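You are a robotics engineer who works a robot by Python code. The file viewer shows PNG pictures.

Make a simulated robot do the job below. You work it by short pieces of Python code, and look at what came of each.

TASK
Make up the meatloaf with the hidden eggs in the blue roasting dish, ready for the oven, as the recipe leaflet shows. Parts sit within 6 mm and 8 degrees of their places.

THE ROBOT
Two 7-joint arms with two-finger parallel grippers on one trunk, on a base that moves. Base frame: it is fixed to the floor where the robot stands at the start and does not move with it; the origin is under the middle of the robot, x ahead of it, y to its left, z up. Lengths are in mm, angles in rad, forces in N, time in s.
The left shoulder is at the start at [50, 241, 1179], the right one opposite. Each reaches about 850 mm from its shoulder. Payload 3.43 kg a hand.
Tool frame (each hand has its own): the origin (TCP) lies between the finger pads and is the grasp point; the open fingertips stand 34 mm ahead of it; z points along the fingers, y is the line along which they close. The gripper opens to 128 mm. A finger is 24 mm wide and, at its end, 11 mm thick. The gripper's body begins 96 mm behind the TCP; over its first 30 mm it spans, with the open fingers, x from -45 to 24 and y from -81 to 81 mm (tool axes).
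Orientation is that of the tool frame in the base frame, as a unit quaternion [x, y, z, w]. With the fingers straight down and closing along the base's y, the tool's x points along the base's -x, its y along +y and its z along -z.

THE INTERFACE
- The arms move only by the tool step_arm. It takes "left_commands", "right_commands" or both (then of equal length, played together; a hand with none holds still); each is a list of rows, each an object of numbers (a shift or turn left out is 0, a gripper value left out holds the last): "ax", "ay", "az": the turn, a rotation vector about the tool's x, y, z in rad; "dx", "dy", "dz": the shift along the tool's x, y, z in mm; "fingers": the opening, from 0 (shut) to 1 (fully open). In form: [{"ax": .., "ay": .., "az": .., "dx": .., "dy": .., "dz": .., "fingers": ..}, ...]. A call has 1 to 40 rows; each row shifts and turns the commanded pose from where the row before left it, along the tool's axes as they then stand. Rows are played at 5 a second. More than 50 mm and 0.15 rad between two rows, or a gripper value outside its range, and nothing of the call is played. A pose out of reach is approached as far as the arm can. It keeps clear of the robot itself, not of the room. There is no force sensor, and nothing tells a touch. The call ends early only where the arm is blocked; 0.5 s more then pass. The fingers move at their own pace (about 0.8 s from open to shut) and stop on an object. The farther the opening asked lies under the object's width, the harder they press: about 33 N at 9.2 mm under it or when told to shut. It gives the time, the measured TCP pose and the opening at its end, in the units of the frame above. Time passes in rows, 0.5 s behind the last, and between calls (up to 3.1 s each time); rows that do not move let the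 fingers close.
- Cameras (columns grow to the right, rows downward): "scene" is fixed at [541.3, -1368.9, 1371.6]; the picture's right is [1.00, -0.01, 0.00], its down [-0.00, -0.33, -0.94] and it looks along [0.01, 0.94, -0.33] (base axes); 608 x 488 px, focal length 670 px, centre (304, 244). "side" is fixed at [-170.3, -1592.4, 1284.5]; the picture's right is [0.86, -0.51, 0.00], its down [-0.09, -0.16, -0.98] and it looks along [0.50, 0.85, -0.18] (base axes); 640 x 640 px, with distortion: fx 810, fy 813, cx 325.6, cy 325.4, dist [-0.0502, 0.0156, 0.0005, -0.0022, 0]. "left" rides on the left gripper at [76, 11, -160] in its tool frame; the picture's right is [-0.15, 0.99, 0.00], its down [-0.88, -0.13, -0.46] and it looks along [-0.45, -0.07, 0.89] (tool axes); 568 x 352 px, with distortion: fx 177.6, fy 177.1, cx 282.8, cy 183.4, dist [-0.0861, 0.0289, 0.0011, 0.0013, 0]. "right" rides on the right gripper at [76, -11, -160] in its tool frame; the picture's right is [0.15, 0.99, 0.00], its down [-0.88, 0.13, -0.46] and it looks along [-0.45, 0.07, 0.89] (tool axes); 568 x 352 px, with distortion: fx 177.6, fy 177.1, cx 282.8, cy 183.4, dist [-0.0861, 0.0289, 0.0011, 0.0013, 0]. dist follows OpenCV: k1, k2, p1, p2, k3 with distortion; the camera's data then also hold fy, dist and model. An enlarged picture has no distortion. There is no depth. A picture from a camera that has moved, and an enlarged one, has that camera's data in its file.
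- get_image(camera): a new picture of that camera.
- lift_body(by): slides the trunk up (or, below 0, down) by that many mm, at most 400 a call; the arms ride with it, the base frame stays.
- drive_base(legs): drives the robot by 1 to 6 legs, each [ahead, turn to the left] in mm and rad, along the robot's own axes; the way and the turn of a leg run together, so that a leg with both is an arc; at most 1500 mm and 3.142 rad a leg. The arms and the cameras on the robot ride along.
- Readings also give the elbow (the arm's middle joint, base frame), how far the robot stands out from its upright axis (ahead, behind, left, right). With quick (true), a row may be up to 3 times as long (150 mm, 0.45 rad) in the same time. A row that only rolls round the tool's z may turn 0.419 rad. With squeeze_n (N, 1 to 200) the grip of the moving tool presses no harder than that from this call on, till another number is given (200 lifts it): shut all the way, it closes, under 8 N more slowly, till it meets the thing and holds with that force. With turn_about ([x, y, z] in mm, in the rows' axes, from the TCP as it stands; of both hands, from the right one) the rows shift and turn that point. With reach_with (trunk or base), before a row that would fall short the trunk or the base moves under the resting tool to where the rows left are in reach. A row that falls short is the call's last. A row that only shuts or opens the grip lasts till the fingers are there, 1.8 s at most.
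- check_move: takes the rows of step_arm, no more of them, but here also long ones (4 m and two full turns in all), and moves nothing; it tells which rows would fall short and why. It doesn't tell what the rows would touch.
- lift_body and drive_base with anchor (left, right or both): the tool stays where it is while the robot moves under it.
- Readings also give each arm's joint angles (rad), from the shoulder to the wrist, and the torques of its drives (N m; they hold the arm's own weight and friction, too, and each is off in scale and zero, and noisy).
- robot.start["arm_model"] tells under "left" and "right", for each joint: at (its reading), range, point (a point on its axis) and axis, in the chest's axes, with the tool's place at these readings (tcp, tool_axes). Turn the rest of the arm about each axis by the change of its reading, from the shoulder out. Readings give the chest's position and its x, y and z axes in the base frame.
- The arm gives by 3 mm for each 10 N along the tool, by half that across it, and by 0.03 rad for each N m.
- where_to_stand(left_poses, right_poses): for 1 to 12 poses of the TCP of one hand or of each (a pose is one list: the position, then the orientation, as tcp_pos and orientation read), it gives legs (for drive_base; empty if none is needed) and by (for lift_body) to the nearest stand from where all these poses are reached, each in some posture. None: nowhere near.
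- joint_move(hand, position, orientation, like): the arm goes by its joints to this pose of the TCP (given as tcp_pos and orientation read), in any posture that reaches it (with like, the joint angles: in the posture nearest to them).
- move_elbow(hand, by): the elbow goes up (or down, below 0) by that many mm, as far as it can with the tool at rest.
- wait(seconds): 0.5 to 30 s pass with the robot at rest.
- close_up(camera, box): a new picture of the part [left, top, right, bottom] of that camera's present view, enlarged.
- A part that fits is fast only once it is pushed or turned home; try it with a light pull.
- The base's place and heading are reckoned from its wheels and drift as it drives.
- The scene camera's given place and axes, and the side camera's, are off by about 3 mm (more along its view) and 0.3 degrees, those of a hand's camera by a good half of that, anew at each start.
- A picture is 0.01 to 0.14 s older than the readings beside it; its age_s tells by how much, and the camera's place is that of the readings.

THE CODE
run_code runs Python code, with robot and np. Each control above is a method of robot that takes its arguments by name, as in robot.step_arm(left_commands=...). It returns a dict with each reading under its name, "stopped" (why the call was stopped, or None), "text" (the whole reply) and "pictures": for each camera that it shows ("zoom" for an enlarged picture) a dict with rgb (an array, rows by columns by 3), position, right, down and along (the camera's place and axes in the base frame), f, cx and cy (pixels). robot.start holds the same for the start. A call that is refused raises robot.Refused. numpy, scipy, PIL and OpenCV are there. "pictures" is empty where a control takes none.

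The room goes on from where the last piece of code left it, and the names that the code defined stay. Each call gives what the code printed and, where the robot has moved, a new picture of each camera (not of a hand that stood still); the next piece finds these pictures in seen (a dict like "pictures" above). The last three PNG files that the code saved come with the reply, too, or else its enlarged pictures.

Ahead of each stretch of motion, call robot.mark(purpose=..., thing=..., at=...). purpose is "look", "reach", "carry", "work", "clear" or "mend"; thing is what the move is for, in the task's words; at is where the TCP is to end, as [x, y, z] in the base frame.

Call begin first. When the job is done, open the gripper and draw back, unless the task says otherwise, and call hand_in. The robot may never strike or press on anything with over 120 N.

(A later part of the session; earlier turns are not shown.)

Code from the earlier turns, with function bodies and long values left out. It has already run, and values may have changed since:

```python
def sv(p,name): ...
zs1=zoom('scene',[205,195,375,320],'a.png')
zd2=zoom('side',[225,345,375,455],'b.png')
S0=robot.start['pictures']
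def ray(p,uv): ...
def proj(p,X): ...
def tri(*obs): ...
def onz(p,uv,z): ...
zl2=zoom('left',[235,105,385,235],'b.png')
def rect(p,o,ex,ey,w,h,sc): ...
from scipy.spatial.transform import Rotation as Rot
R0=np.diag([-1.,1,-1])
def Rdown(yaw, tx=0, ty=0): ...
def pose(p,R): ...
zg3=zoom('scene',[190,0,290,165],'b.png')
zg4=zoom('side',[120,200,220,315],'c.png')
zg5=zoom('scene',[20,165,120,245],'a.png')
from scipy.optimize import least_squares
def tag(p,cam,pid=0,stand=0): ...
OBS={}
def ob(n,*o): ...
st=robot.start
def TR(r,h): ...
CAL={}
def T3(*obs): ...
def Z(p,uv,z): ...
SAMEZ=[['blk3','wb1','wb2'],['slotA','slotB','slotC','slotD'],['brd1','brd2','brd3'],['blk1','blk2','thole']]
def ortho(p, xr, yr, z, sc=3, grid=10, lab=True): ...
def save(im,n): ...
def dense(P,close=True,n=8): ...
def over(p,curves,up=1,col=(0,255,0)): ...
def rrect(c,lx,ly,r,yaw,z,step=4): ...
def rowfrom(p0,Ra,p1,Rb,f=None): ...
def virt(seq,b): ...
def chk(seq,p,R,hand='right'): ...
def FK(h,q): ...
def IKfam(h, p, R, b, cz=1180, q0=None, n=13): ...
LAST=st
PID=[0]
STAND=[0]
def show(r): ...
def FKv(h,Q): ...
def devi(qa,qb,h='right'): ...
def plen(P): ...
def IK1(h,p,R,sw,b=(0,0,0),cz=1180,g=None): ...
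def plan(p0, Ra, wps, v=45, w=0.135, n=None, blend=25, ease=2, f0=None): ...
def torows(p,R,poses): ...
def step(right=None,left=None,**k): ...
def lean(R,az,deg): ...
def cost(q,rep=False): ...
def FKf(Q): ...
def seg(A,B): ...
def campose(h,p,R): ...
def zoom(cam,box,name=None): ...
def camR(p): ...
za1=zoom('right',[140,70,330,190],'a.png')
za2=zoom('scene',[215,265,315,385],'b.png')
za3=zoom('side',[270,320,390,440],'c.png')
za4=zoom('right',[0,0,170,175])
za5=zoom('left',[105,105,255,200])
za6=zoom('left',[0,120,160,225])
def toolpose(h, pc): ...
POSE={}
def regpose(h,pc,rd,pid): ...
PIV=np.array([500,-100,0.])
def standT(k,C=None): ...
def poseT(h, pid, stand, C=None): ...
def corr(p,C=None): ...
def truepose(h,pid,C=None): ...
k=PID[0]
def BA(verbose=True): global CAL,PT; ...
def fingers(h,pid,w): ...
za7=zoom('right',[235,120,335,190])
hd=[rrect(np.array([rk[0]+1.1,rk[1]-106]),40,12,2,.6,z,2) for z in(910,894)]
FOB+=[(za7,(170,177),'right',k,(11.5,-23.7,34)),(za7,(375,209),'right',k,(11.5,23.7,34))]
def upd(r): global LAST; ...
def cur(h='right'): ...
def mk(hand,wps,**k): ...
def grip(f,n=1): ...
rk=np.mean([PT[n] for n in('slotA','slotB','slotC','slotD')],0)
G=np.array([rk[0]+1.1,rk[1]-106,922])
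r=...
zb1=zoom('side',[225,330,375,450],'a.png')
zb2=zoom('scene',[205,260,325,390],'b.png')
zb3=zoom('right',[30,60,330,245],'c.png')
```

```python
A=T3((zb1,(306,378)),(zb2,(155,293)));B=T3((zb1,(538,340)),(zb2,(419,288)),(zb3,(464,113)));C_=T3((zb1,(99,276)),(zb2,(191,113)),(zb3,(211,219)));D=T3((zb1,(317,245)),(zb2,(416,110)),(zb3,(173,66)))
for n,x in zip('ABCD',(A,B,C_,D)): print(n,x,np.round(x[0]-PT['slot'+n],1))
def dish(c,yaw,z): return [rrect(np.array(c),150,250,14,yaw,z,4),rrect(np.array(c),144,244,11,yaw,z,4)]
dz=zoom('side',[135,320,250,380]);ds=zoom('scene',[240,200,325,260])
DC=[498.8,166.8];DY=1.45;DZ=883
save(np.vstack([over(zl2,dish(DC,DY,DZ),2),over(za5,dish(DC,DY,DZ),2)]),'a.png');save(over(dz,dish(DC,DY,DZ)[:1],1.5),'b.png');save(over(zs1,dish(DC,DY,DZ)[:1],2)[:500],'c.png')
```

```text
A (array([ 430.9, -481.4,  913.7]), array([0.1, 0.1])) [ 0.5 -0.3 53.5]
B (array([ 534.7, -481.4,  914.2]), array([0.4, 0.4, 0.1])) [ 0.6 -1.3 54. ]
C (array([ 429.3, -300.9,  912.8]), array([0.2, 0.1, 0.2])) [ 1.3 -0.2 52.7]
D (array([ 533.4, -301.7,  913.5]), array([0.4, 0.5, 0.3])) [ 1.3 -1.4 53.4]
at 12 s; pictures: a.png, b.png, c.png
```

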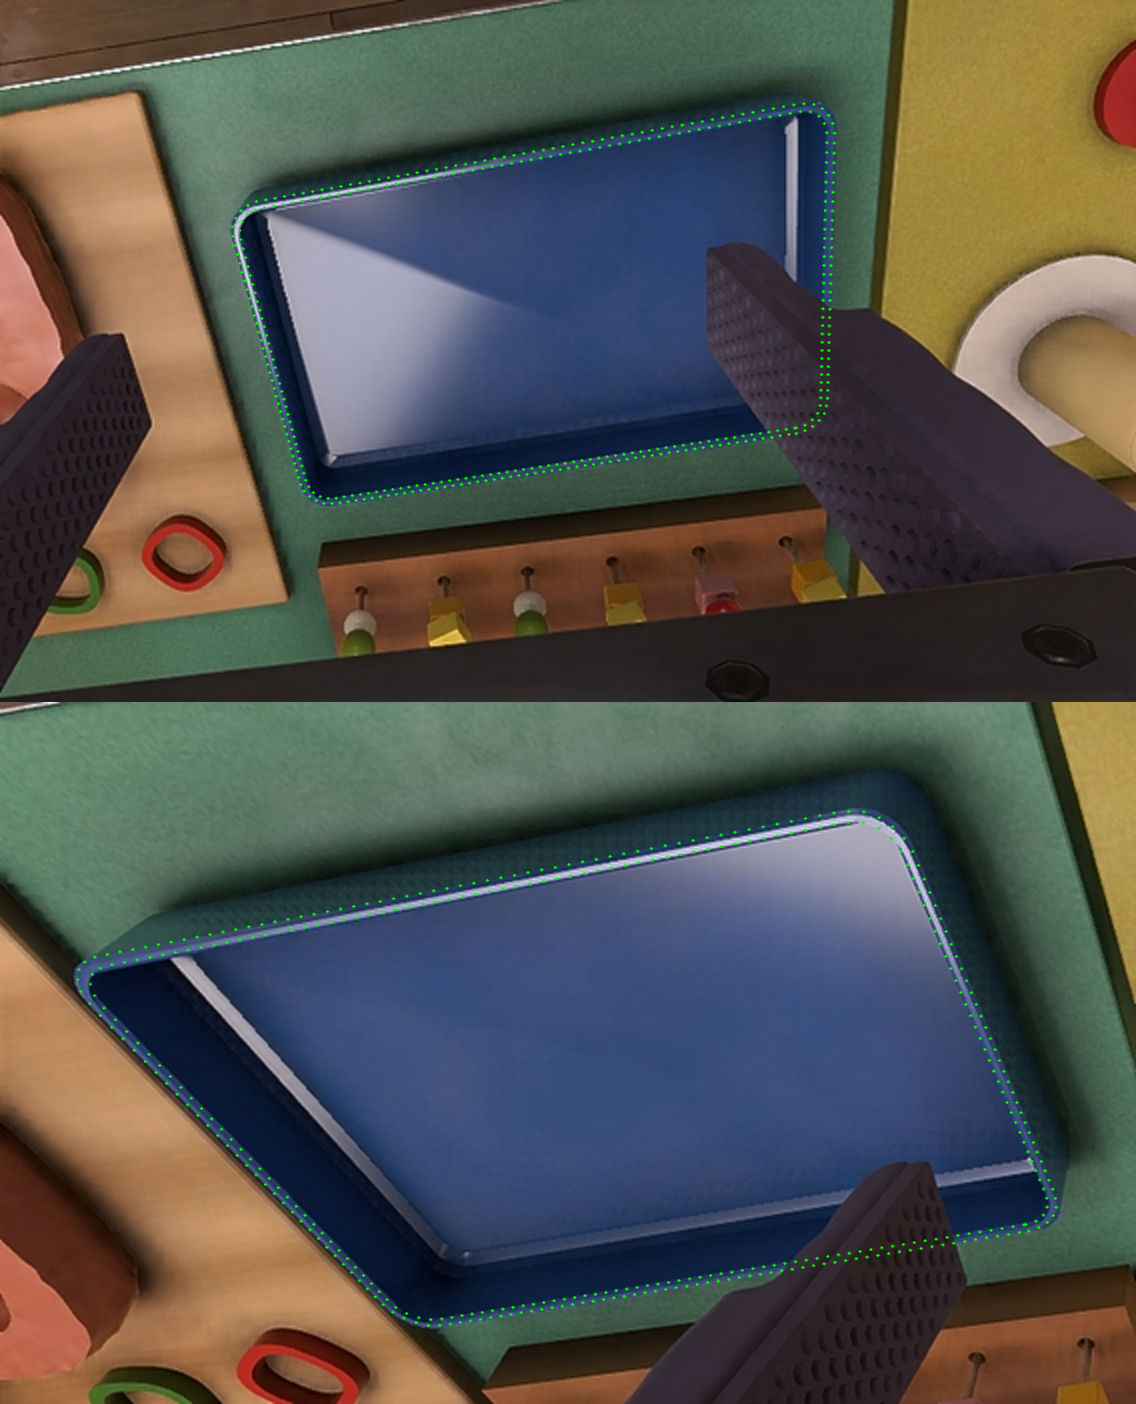

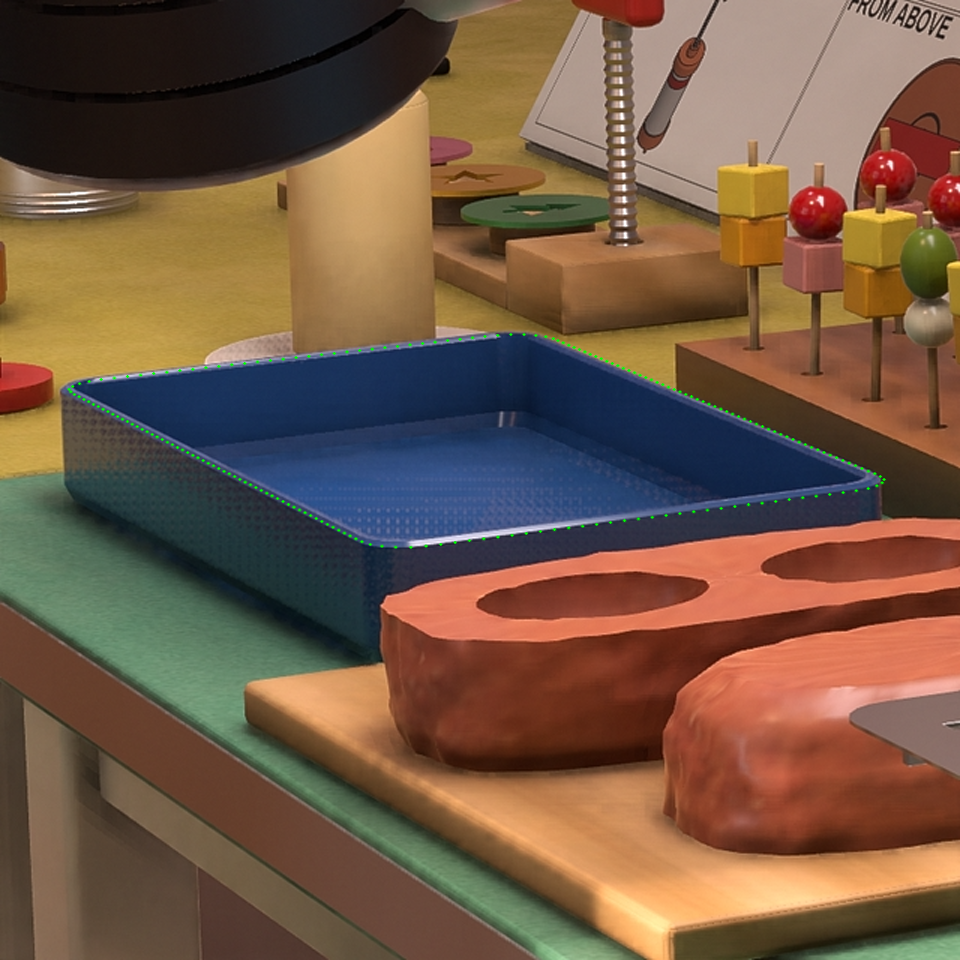

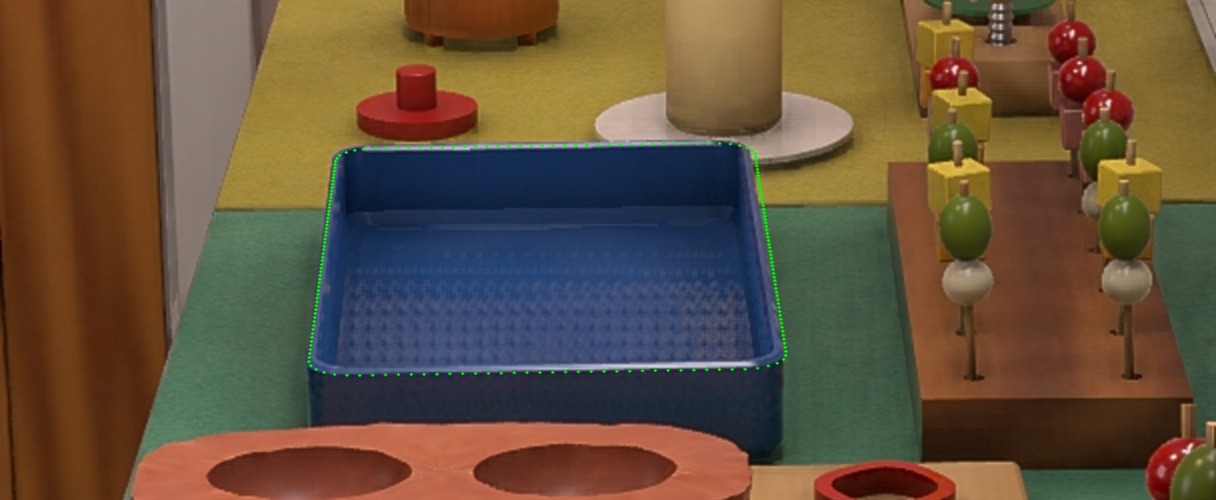

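```python
p,R=cur();rc=np.mean([x[0] for x in(A,B,C_,D)],0);off=R.T@(rc-p)
Rt=Rot.from_euler('z',1.03,degrees=True).as_matrix()@R
T=np.array([DC[0],DC[1],899.])-Rt@off;print(T)
rr=mk('right',[(p+[2,25,22],R),(np.array([T[0],T[1]-20,997]),Rt),(T,Rt)],v=38,ease=3)
t=robot.check_move(right_commands=rr)['text'];print(len(rr),t)
if t.startswith('every'):
    r=step(right=rr)
    zc1=zoom('right',[20,40,340,240]);zc2=zoom('left',[105,100,255,200]);zc3=zoom('scene',[240,165,325,260])
    p,R=cur();rc2=p+R@off;print(rc2)
    cv=lambda z:over(z,dish(DC,DY,DZ)[:1]+[rrect(rc2,136,236,14,DY,rc2[2],6)],2)
    save(cv(zc1),'a.png');save(cv(zc2),'b.png');save(cv(zc3),'c.png')
```

```text
[500.58525102  60.30501442 960.64462611]
19 every row is in reach
left [ 427.9  397.  1077.8] read [428.2, 395.5, 1080.1] yaw,tx,ty [0.02, -0.2, -15.9] w 127.9 q [1.83, 1.39, -1.43, 1.97, -1.53, 1.68, -2.56] elbow [122.0, 543.0, 1202.0]
right [498.4  60.5 961.2] read [500.2, 59.6, 960.6] yaw,tx,ty [-178.32, 0.26, 0.03] w 11.5 q [1.51, -0.05, -1.41, 1.1, -1.7, 1.68, 1.12] elbow [360.0, -206.0, 1166.0]
t 16.5 stopped None chest [-0.8, 1.3, 1182.2] base [1.3, -1.3, 0.001] tq [25.06, -0.86, 5.08, 1.59, 0.17, -0.19, 0.09]
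[496.22500052 167.05691222 899.67662122]
at 16 s; pictures: scene, right, side, a.png, b.png, c.png
```

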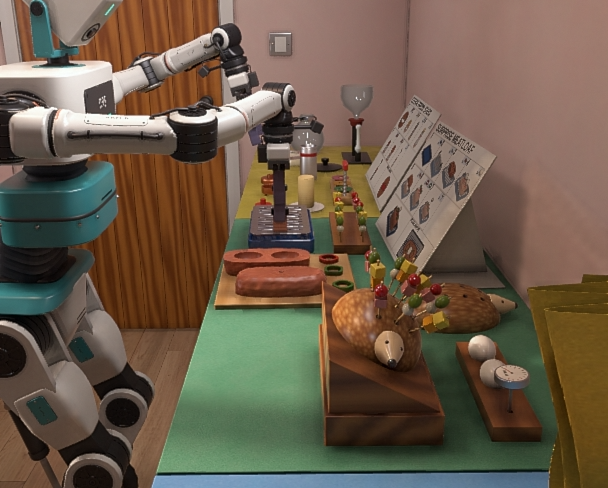

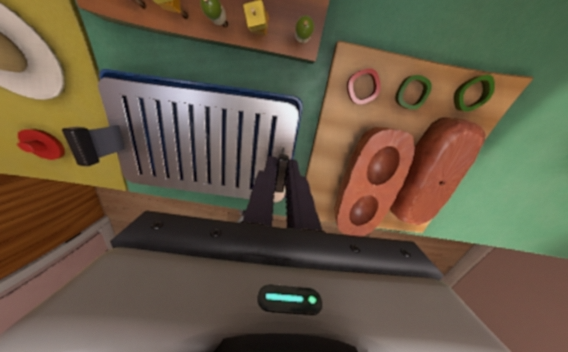

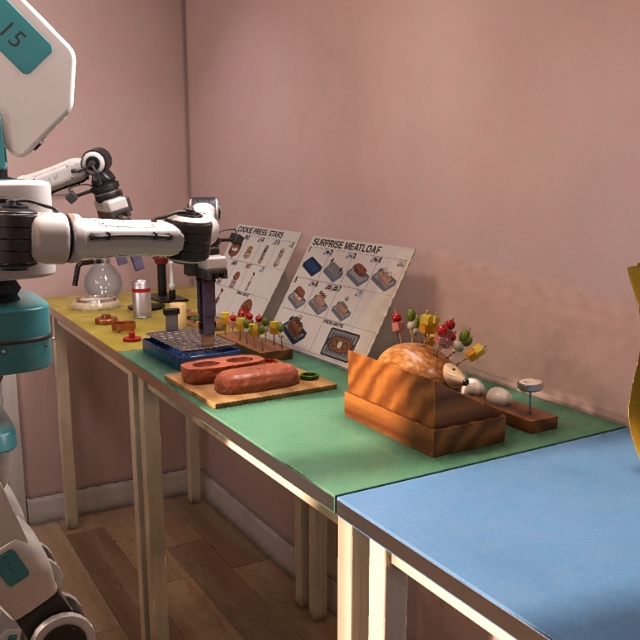

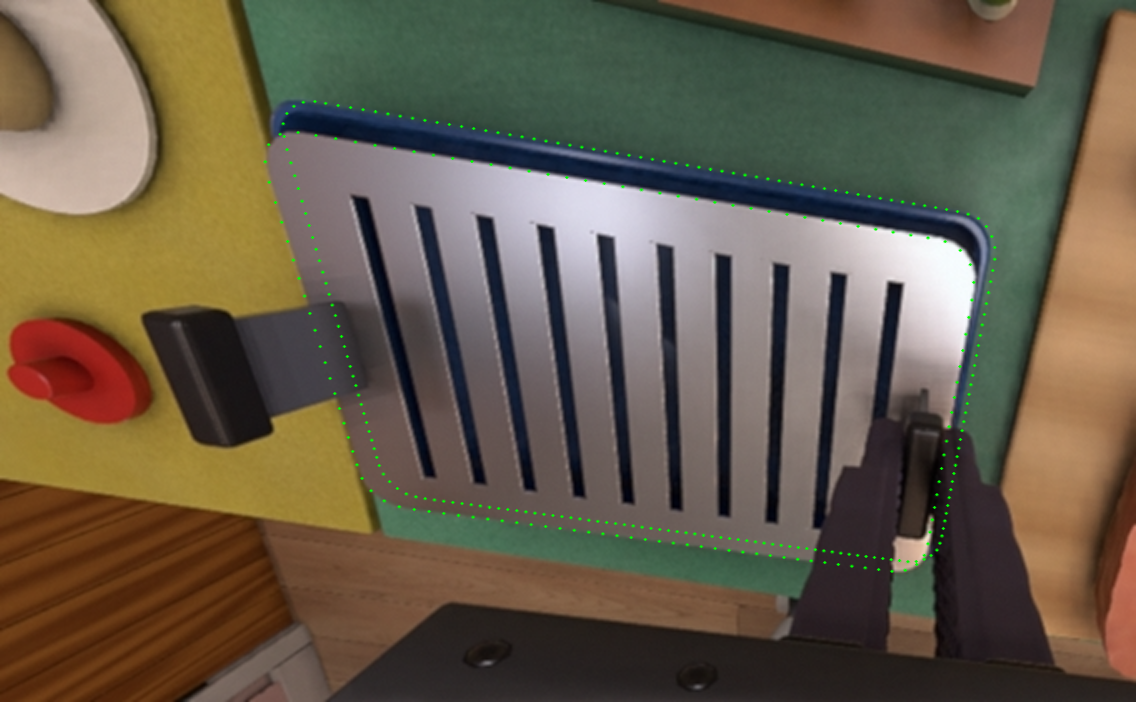

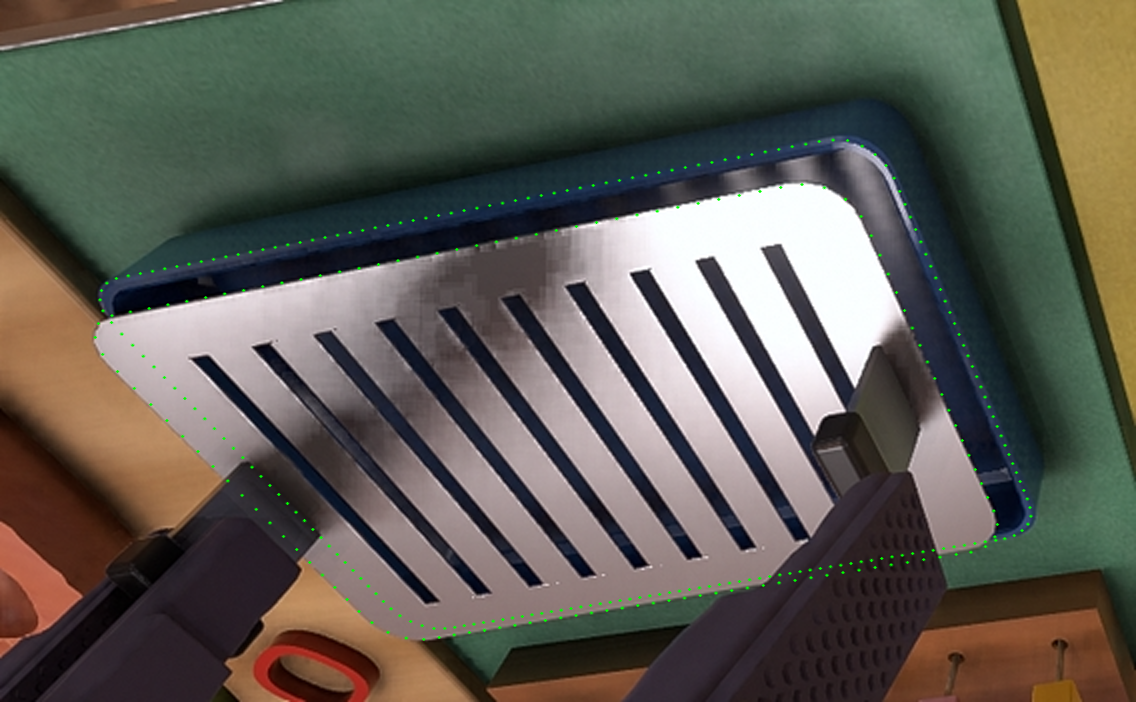

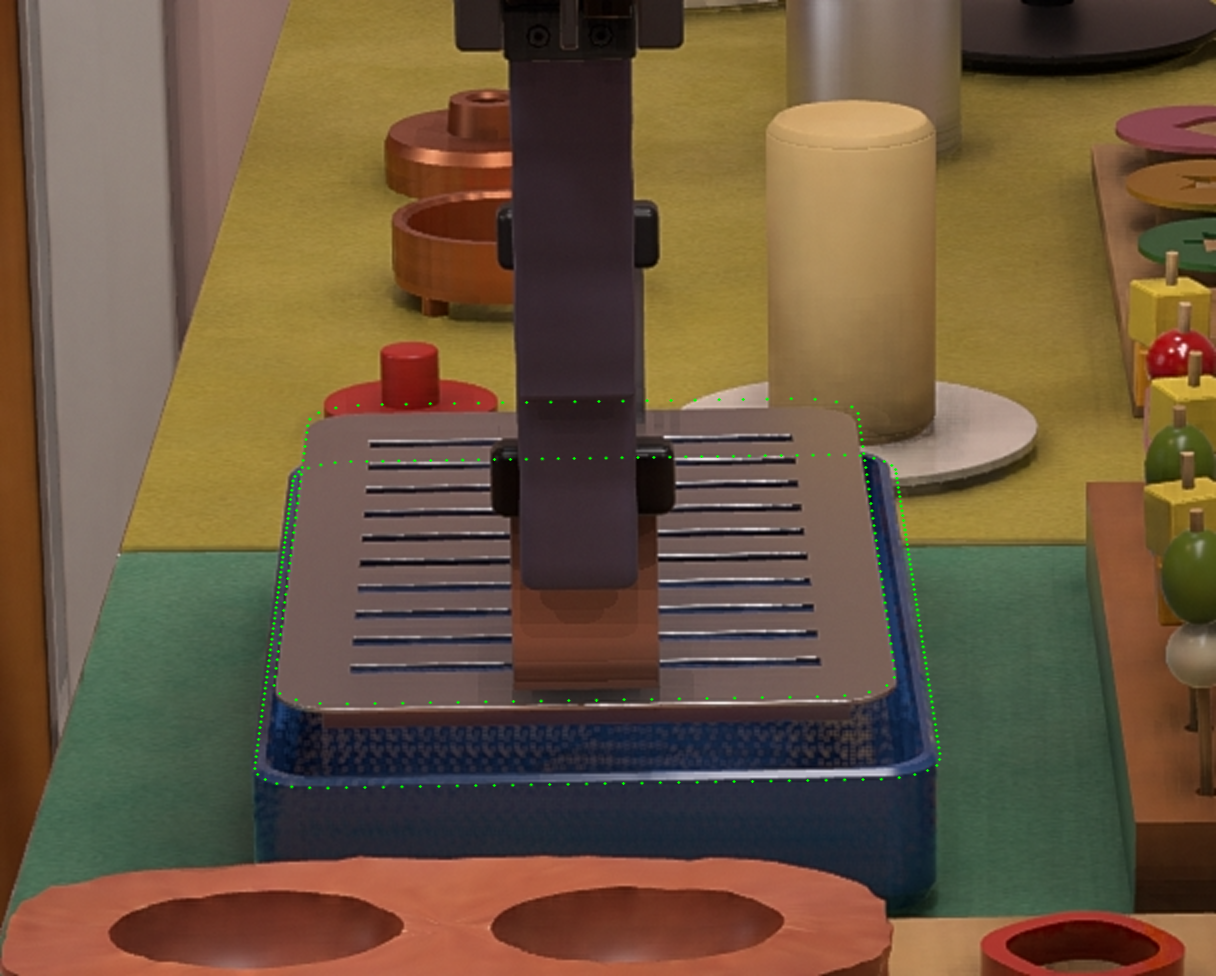

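```python
p,R=cur();Rt=Rot.from_euler('z',-0.12,degrees=True).as_matrix()@R
T=p+[2.1,-0.3,0];T[2]=923.3
r=step(right=mk('right',[(np.array([T[0],T[1],p[2]-7]),Rt),(T,Rt)],v=8,blend=3))
zc1=zoom('right',[20,40,340,240]);zc2=zoom('left',[105,100,255,200]);zc3=zoom('scene',[240,180,325,260])
p,R=cur();rc2=p+R@off;print(rc2)
save(cv(zc1),'a.png');save(cv(zc2),'b.png')
```

```text
left [ 427.6  396.9 1078.2] read [427.8, 395.4, 1080.4] yaw,tx,ty [0.01, -0.19, -15.93] w 127.9 q [1.83, 1.39, -1.43, 1.97, -1.53, 1.68, -2.56] elbow [122.0, 543.0, 1202.0]
right [503.1  60.5 926.1] read [503.3, 61.9, 925.4] yaw,tx,ty [-178.2, 0.35, 0.02] w 11.5 q [1.45, -0.06, -1.45, 1.08, -1.73, 1.62, 1.09] elbow [354.0, -201.0, 1149.0]
t 18.1 stopped None chest [-1.2, 1.2, 1182.3] base [1.3, -1.3, 0.001] tq [20.61, -1.5, 3.72, 1.51, -0.03, -0.1, 0.1]
[500.77432544 167.16893989 864.81981411]
at 18 s; pictures: scene, right, side, a.png, b.png
```

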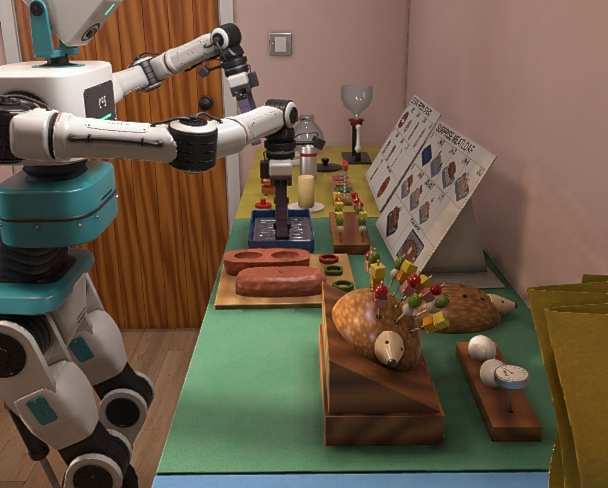

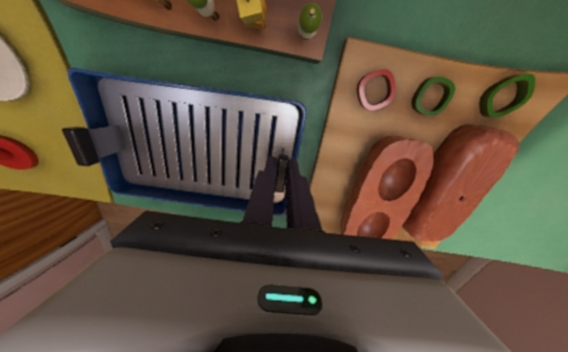

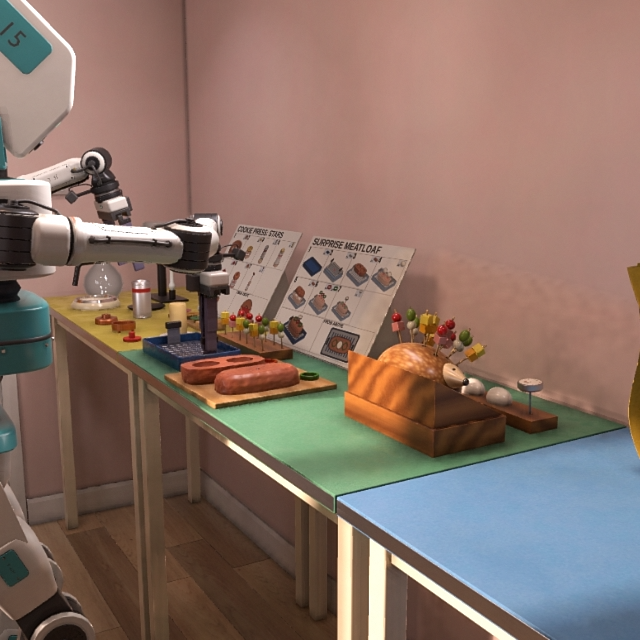

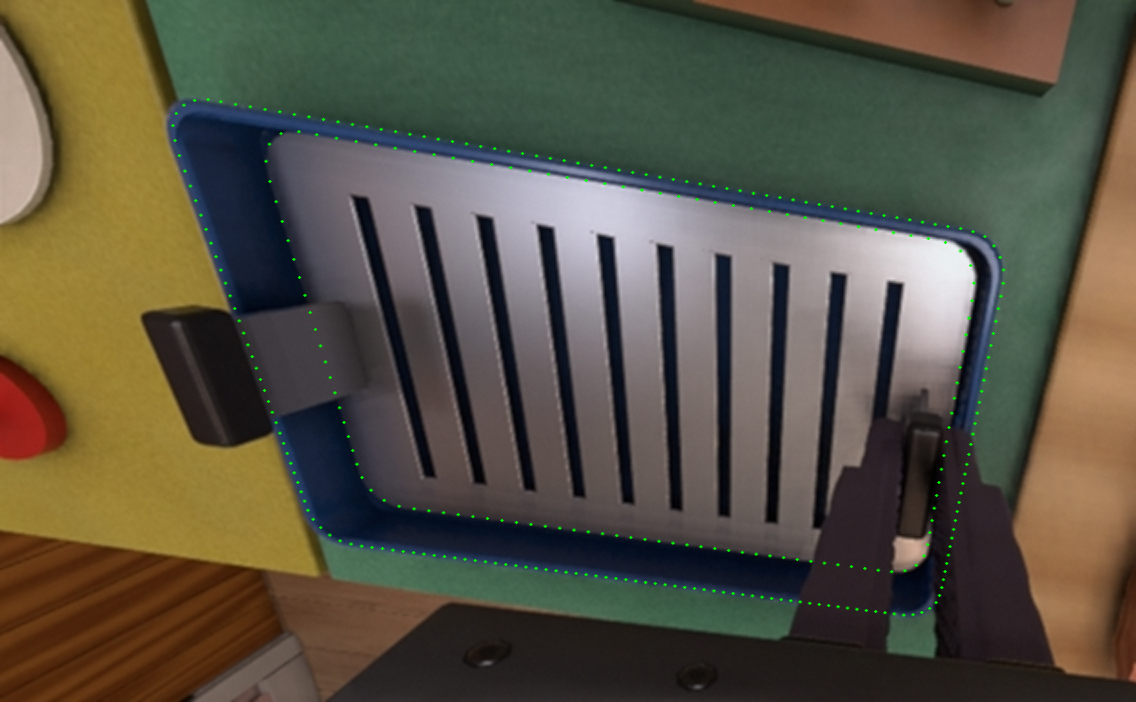

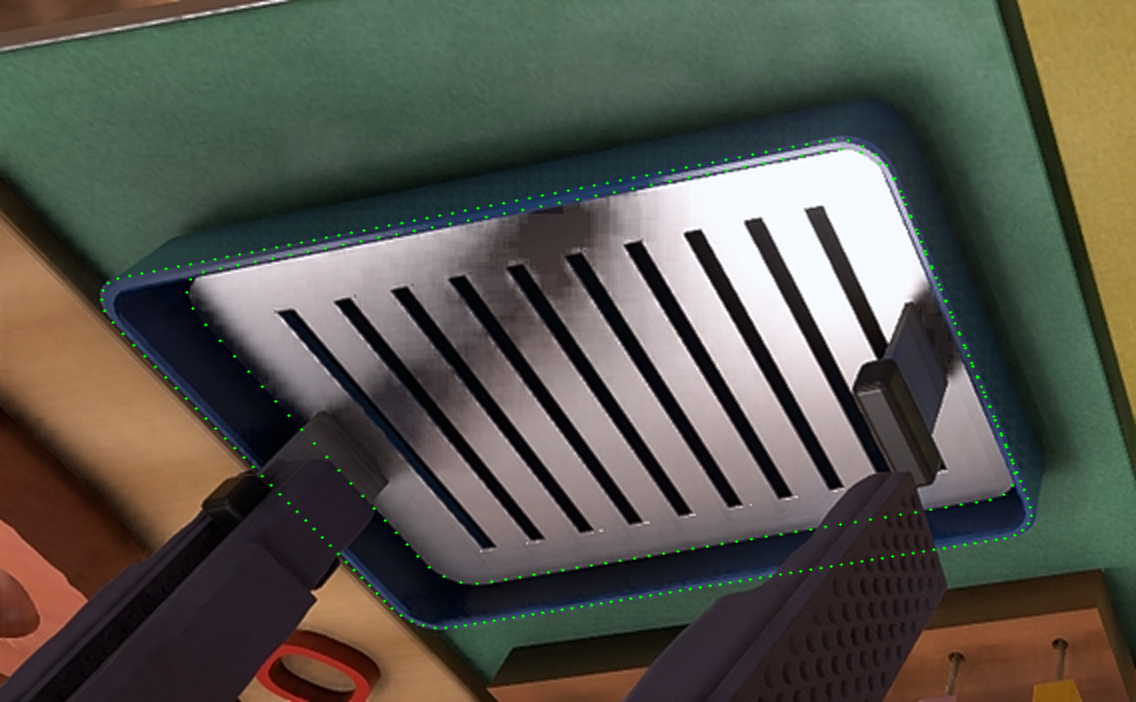

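```python
ze1=zoom('right',[325,25,568,175]);ze2=zoom('right',[320,110,540,250])
B2=(150,-170,.58)
def torobot(p,R,b):
    Q=Rot.from_euler('z',-b[2]).as_matrix();return Q@(np.array(p,float)-[b[0],b[1],0]),Q@R
pW,RW=torobot((476,-82,1010),Rdown(180),B2);print(pW)
p,R=cur()
rr=grip(.3)+mk('right',[(p+[0,0,55],R,.3),(pW,RW,.7)],v=38)
seqchk=torows(pW,RW,[(*torobot(a,Rdown(y),B2),None) for a,y in[((476,-82,905),180),((476,-82,1000),180),((499,167,1000),269),((499,167,910),269),((499,167,1060),269),((819,-461,1060),269),((819,-461,908),269),((819,-461,1060),269),((499,205,1000),269),((499,205,930),269),((499,205,1020),269),((506,-180,1000),180),((506,-180,905),180)]])
t=robot.check_move(right_commands=rr+seqchk)['text'];print(len(rr),t)
if t.startswith('every'):
    robot.mark(purpose='clear',thing='rack',at=pW.tolist())
    r=step(right=rr)
save(ortho(ze1,(540,660),(-220,20),869,sc=4.5),'a.png');save(ortho(ze2,(390,610),(-240,-20),895,sc=4),'b.png')
```

```text
[ 320.91293031 -105.0470902  1010.        ]
11 every row is in reach
left [ 427.6  397.2 1077.9] read [427.9, 395.6, 1080.1] yaw,tx,ty [0.04, -0.22, -15.91] w 127.9 q [1.86, 1.39, -1.46, 1.97, -1.52, 1.68, -2.56] elbow [123.0, 544.0, 1205.0]
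right [ 318.7 -101.  1008. ] read [319.5, -101.9, 1007.3] yaw,tx,ty [146.35, -0.29, -0.17] w 89.1 q [1.56, 0.58, -1.33, 2.21, -1.44, 1.77, 2.23] elbow [320.0, -395.0, 1184.0]
t 21.1 stopped None chest [-0.9, 0.3, 1178.8] base [1.3, -1.3, 0.001] tq [17.2, -1.05, 4.4, -1.11, 0.1, 0.24, 0.04]
at 21 s; pictures: scene, right, side, a.png, b.png
```

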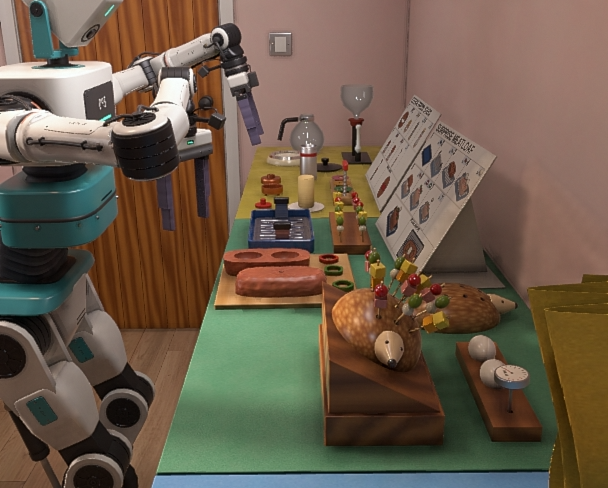

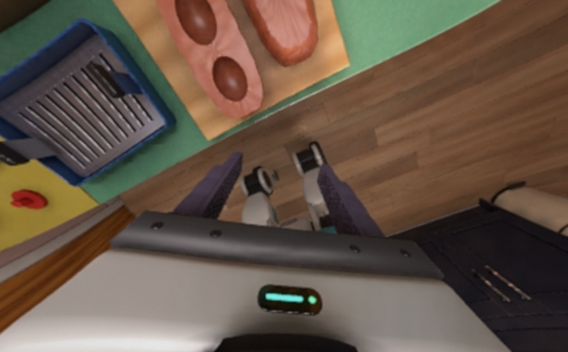

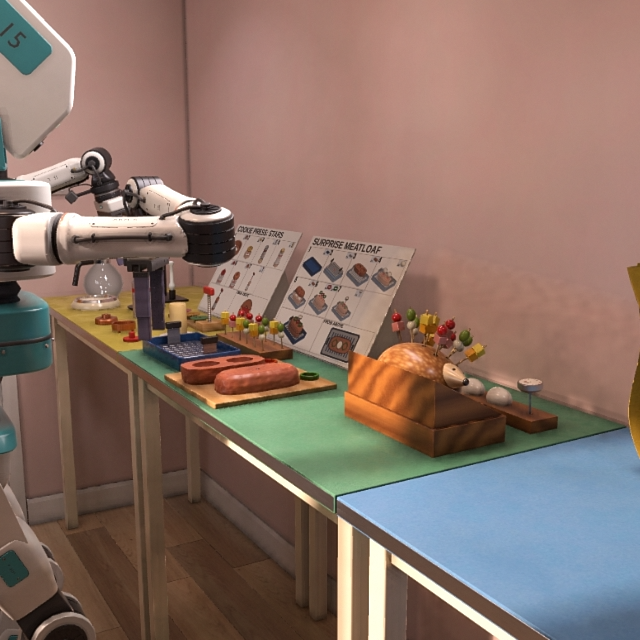

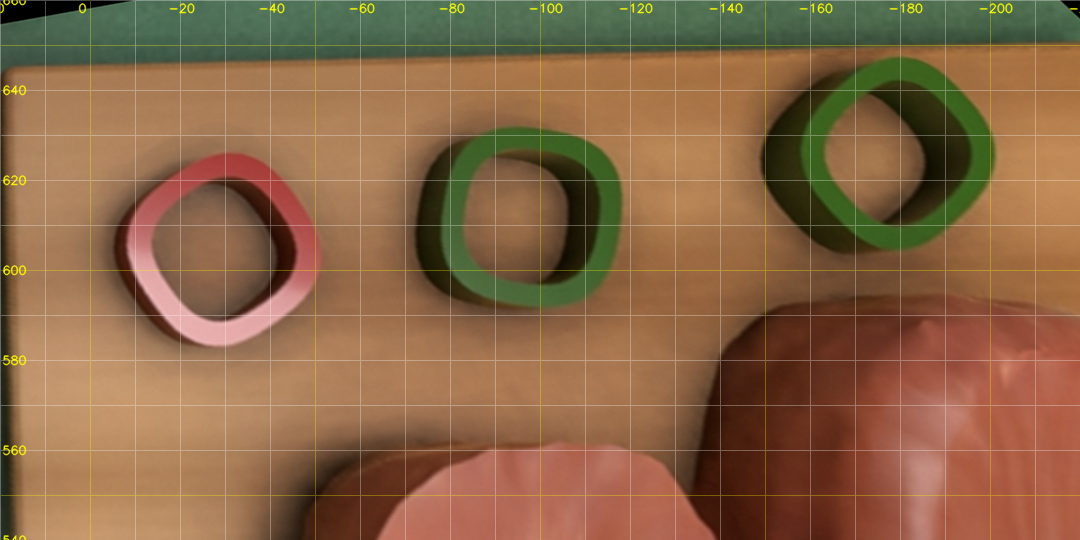

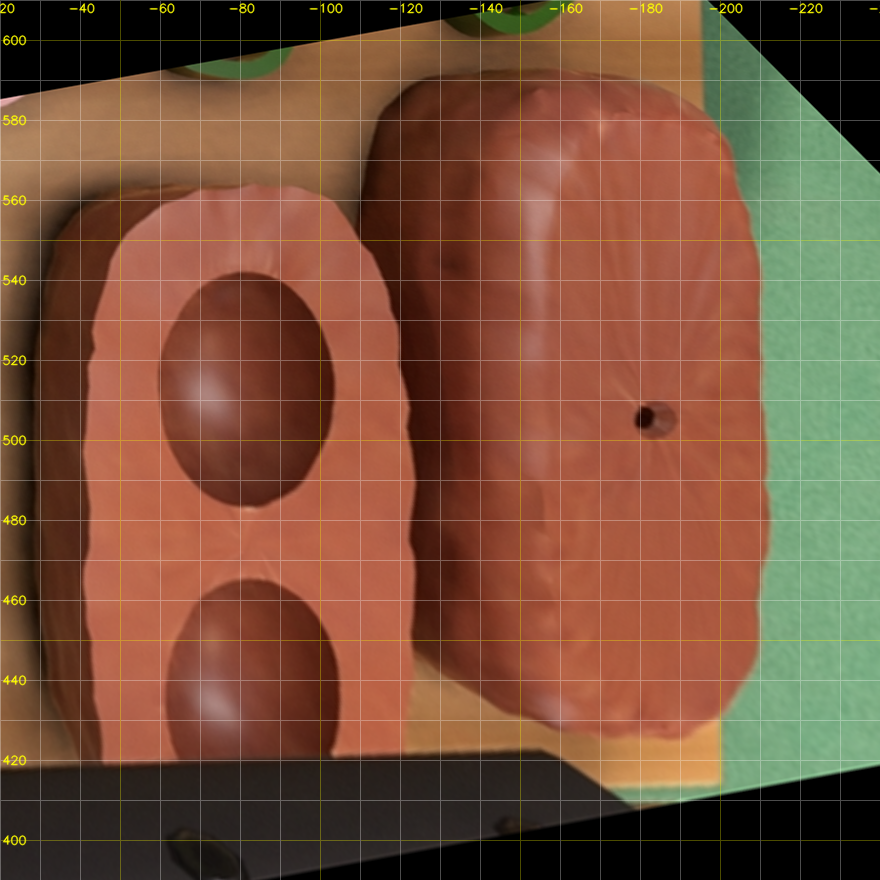

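```python
zf1=zoom('right',[340,110,568,352],'a.png')
pc=tag(seen['right'],'right',PID[0],0)
for uv in[(420,240),(482,203),(560,195),(500,280),(480,320)]:
    o,d=ray(corr(pc),uv);print(uv,np.round(d,2),Z(pc,uv,0))
zf2=zoom('right',[0,0,200,190],'b.png');zf3=zoom('right',[140,0,360,145],'c.png')
zf4=zoom('left',[105,100,255,200])
```

```text
(420, 240) [-0.77 -0.31 -0.56] [-1228.9  -790.7     0. ]
(482, 203) [-0.65 -0.54 -0.54] [-1025.  -1315.9     0. ]
(560, 195) [-0.61 -0.65 -0.45] [-1169.6 -1815.7     0. ]
(500, 280) [-0.82 -0.44 -0.36] [-2247.5 -1538.9     0. ]
(480, 320) [-0.9  -0.32 -0.3 ] [-3095.4 -1378.5     0. ]
at 21 s; pictures: a.png, b.png, c.png
```

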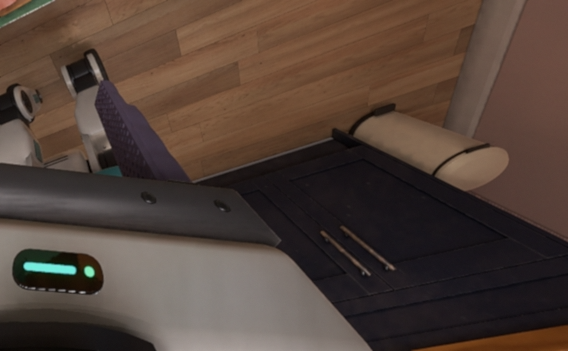

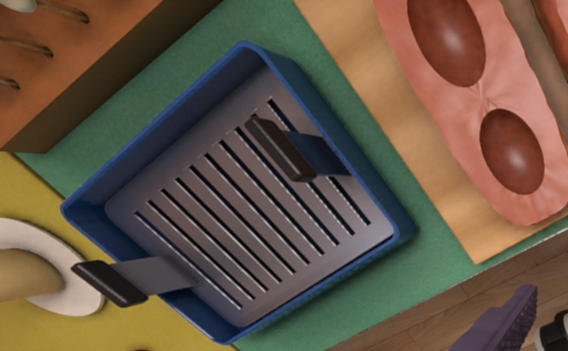

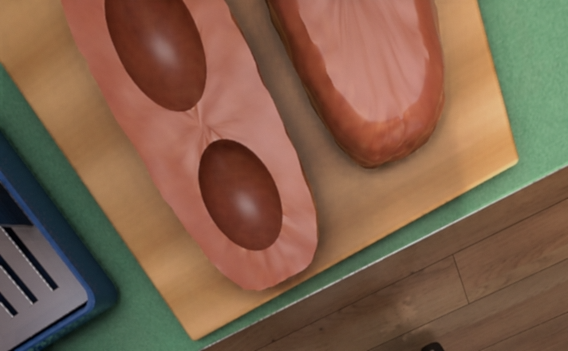

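```python
robot.mark(purpose='reach',thing='lower loaf half',at=[476,-82,1010])
r=robot.drive_base(legs=[[0,-0.848],[226,0],[0,1.428]]);STAND[0]=1;upd(r);print(r['text'])
zi1=zoom('right',[150,20,420,190],'a.png');zi2=zoom('left',[60,70,240,210],'b.png');zi3=zoom('right',[0,40,230,225],'c.png')
```

```text
left [ 317.6  391.7 1078.4] read [317.2, 390.5, 1079.4] yaw,tx,ty [30.17, 8.0, -13.93] w 127.9 q [1.85, 1.39, -1.46, 1.97, -1.52, 1.68, -2.56] elbow [-19.0, 355.0, 1202.0]
right [ 481.4  -92.  1006.3] read [481.9, -92.3, 1006.7] yaw,tx,ty [177.56, -0.48, -0.17] w 89.1 q [1.56, 0.58, -1.33, 2.21, -1.44, 1.77, 2.23] elbow [637.0, -342.0, 1183.0]
t 28.4 stopped None chest [156.1, -170.1, 1180.2] base [155.1, -171.4, 0.542] tq [16.11, -0.09, 4.48, 0.11, -0.01, 0.14, 0.14]
clock: 28.4
left_tcp_pos: [317.2, 390.5, 1079.4]
left_orientation: [-0.265, 0.954, 0.036, 0.134]
left_grip_width: 127.9
left_joint angles: [1.854, 1.393, -1.457, 1.967, -1.524, 1.677, -2.564]
left_joint torques: [5.44, -2.68, 8.43, -1.31, -0.46, -0.28, 0.02]
left_elbow: [-19.2, 355.4, 1202.3]
right_tcp_pos: [481.9, -92.3, 1006.7]
right_orientation: [1.0, -0.022, 0.003, 0.003]
right_grip_width: 89.1
right_joint angles: [1.564, 0.578, -1.333, 2.206, -1.435, 1.77, 2.227]
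right_joint torques: [16.11, -0.09, 4.48, 0.11, -0.01, 0.14, 0.14]
right_elbow: [636.9, -342.0, 1182.8]
trunk travel left (down, up): [-351.0, 50.0]
robot x, y, heading: [155.1, -171.4, 0.542]
stands out: [449.0, 280.0, 605.0, 457.0]
chest position: [156.1, -170.1, 1180.2]
chest axes: [[0.8561, 0.5168, 0.0001], [-0.5168, 0.8561, -0.0002], [-0.0002, 0.0002, 1.0]]
at 28 s; pictures: scene, right, left, side, a.png, b.png, c.png
```

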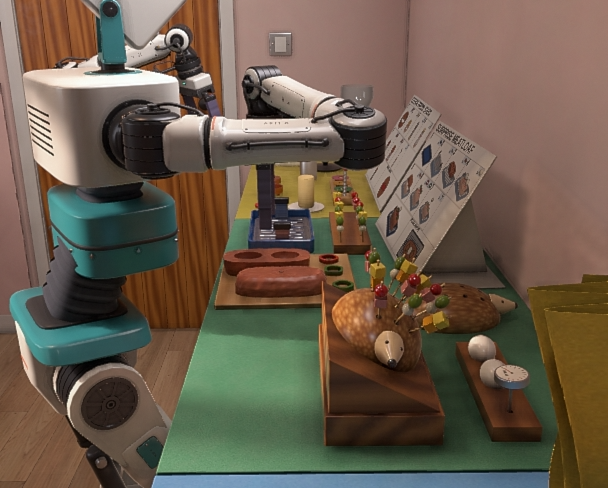

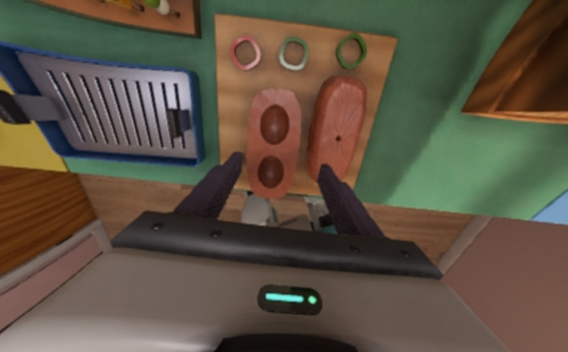

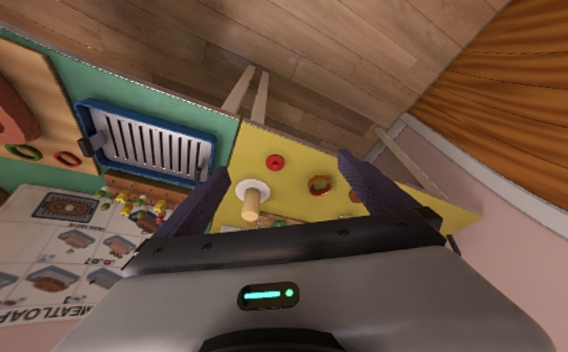

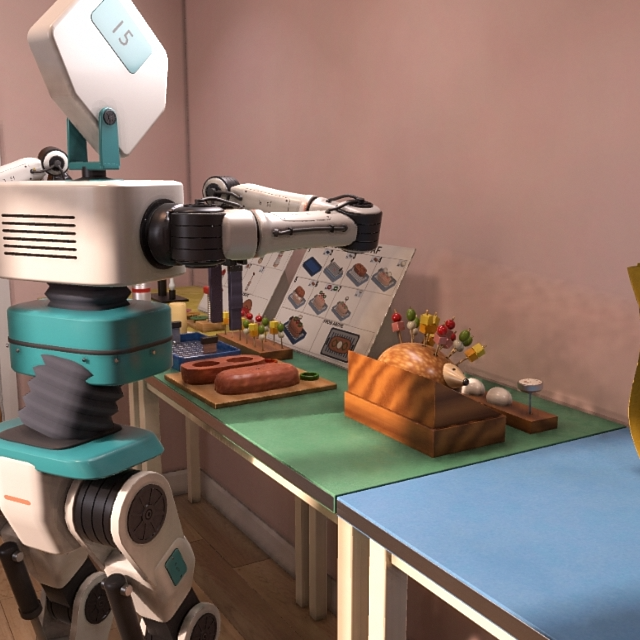

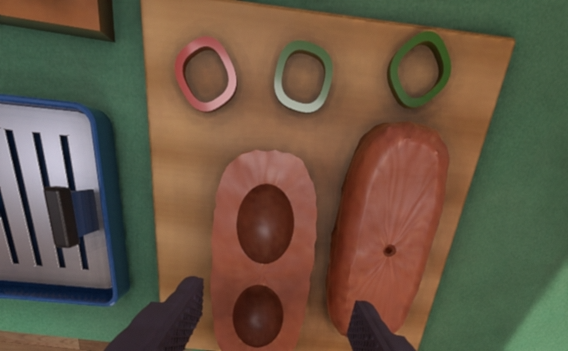

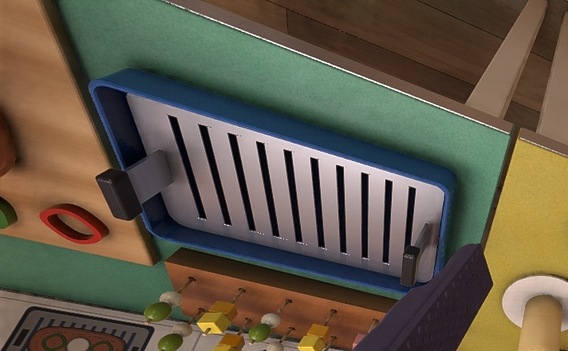

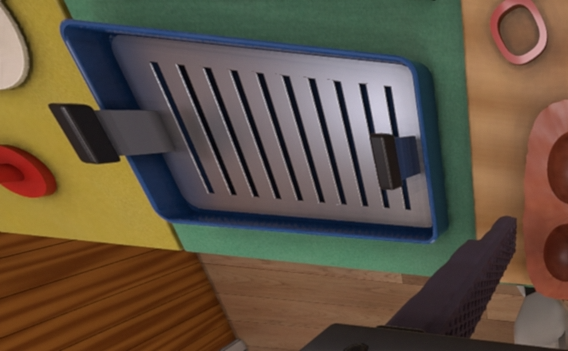

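```python
print(np.abs(zf4['rgb'].astype(float)-zc2['rgb'])[90:290,140:500].mean())
ob('rA',(zi3,(407,209)),(zi2,(172,117)),(zf4,(143.5,155.5)))
ob('rB',(zi3,(388,86)),(zi2,(203,218)),(zf4,(243.5,274.5)),(zf2,(269,97)))
ob('rC',(zi3,(211,193)),(zi2,(412,187)),(zf4,(407.5,103.5)),(zf2,(239,309)))
ob('rD',(zi3,(154,63)),(zf2,(137,213)))
ob('brd4',(zi1,(514,39)),(zd2,(476,252)));ob('brd3',(zi2,(152,264)));ob('hole',(zi1,(389,250)));ob('brd1',(zf3,(518,162)));ob('brd2',(zf3,(192,341)))
SAMEZ.append(['rA','rB','rC','rD']);SAMEZ[2].append('brd4')
BA()
zj1=zoom('side',[170,270,280,400]);zj2=zoom('scene',[215,170,330,300])
print(cur())
save(over(zj1,fingers('right',PID[0],89.6),1.5),'a.png');save(over(zj2,fingers('right',PID[0],89.6),1.5),'b.png')
save(np.hstack([ortho(zi1,(380,610),(-240,-20),894,sc=3),ortho(zf3,(380,610),(-240,-20),894,sc=3)]),'c.png')
```

```text
23.591824074074076
finger scene right 0 (0, 64, 34) [ 0.7 -0.9]
finger side right 0 (0, 64, 34) [ 0.8 -0.2]
finger scene right 0 (0, -75, 34) [-1.5  0.6]
finger side right 0 (0, -75, 34) [ 0.2 -0.1]
finger scene left 0 (0, -75, 34) [0.5 0.8]
finger scene right 1 (0, 34, 34) [-1.1  0.7]
finger side right 1 (0, 34, 34) [ 2.8 -0.1]
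finger side right 1 (0, -23, 34) [-0.3 -0.9]
finger right right 1 (11.5, -23.7, 34) [0.7 2.2]
finger right right 1 (11.5, 23.7, 34) [-1.9 -1.1]
brd1 [ 385.3 -246.8  859.9] [1.5, 1.4, 1.9, 1.5, 0.8, 0.9]
brd2 [379.5  12.5 860.1] [0.2, 0.8, 0.5]
brd3 [647.   16.4 860.2] [1.9, 0.9, 1.1, 0.3]
hole [ 505.5 -178.1  897.8] [0.5, 0.3, 0.4, 0.9, 0.7, 0.4]
slotA [ 430.1 -480.8  860.1] [0.1, 0.6, 0.9, 0.7]
slotB [ 533.9 -479.7  860.1] [1.4, 1.0, 1.3, 0.4]
slotC [ 427.7 -300.3  860. ] [0.5, 1.1, 1.7, 1.6]
slotD [ 531.8 -299.9  860. ] [0.9, 1.1, 2.2, 0.5]
wtop [ 576.8 -404.   970.7] [0.6, 1.2, 1.2, 0.8, 0.5]
rA [452.7  76.9 865.6] [0.5, 0.3, 0.2]
rB [556.3  78.3 865.4] [1.3, 1.2, 0.1, 1.5]
rC [446.8 257.1 865.7] [0.8, 0.4, 0.3, 2.2]
scene [ 0.2 -1.   4.7 -1.1  0.2 -1.4]
side [-4.5 -1.4 -0.   1.2 -1.3 -0. ]
left [-0.7 -1.7  2.7  0.4  0.  -2. ]
right [ 2.4  2.3 -0.7  1.2 -0.8  0.3]
('left', 0) [ 0.5  0.1 -0.9 -0.8  0.3  0.3]
('right', 1) [ 0.1 -0.2 -0.3  0.1 -0.1 -0.2]
('right', 6) [-0.8 -0.   0.4  0.3 -0.7 -0.7]
('left', 1) [-0.  -0.1 -0.2 -0.   0.1  0.2]
('left', 7) [-0.4 -0.2 -0.4 -0.2 -0.1  0.3]
('stand', 1) [-3.8 -0.8 12.8]
('right', 7) [ 0.2 -0.1  0.1  0.2  0.1  0.3]
('left', 6) [-0.2 -0.2  0.1  0.4 -0.1  0.3]
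('right', 0) [-0.1 -0.   0.4  0.   0.6 -0.6]
(array([ 477.64924546,  -92.91017267, 1006.58784701]), array([[ 0.99955513, -0.02965196,  0.00321049],
       [-0.02962514, -0.99952824, -0.00810243],
       [ 0.00344923,  0.00800371, -0.99996202]]))
at 28 s; pictures: a.png, b.png, c.png
```

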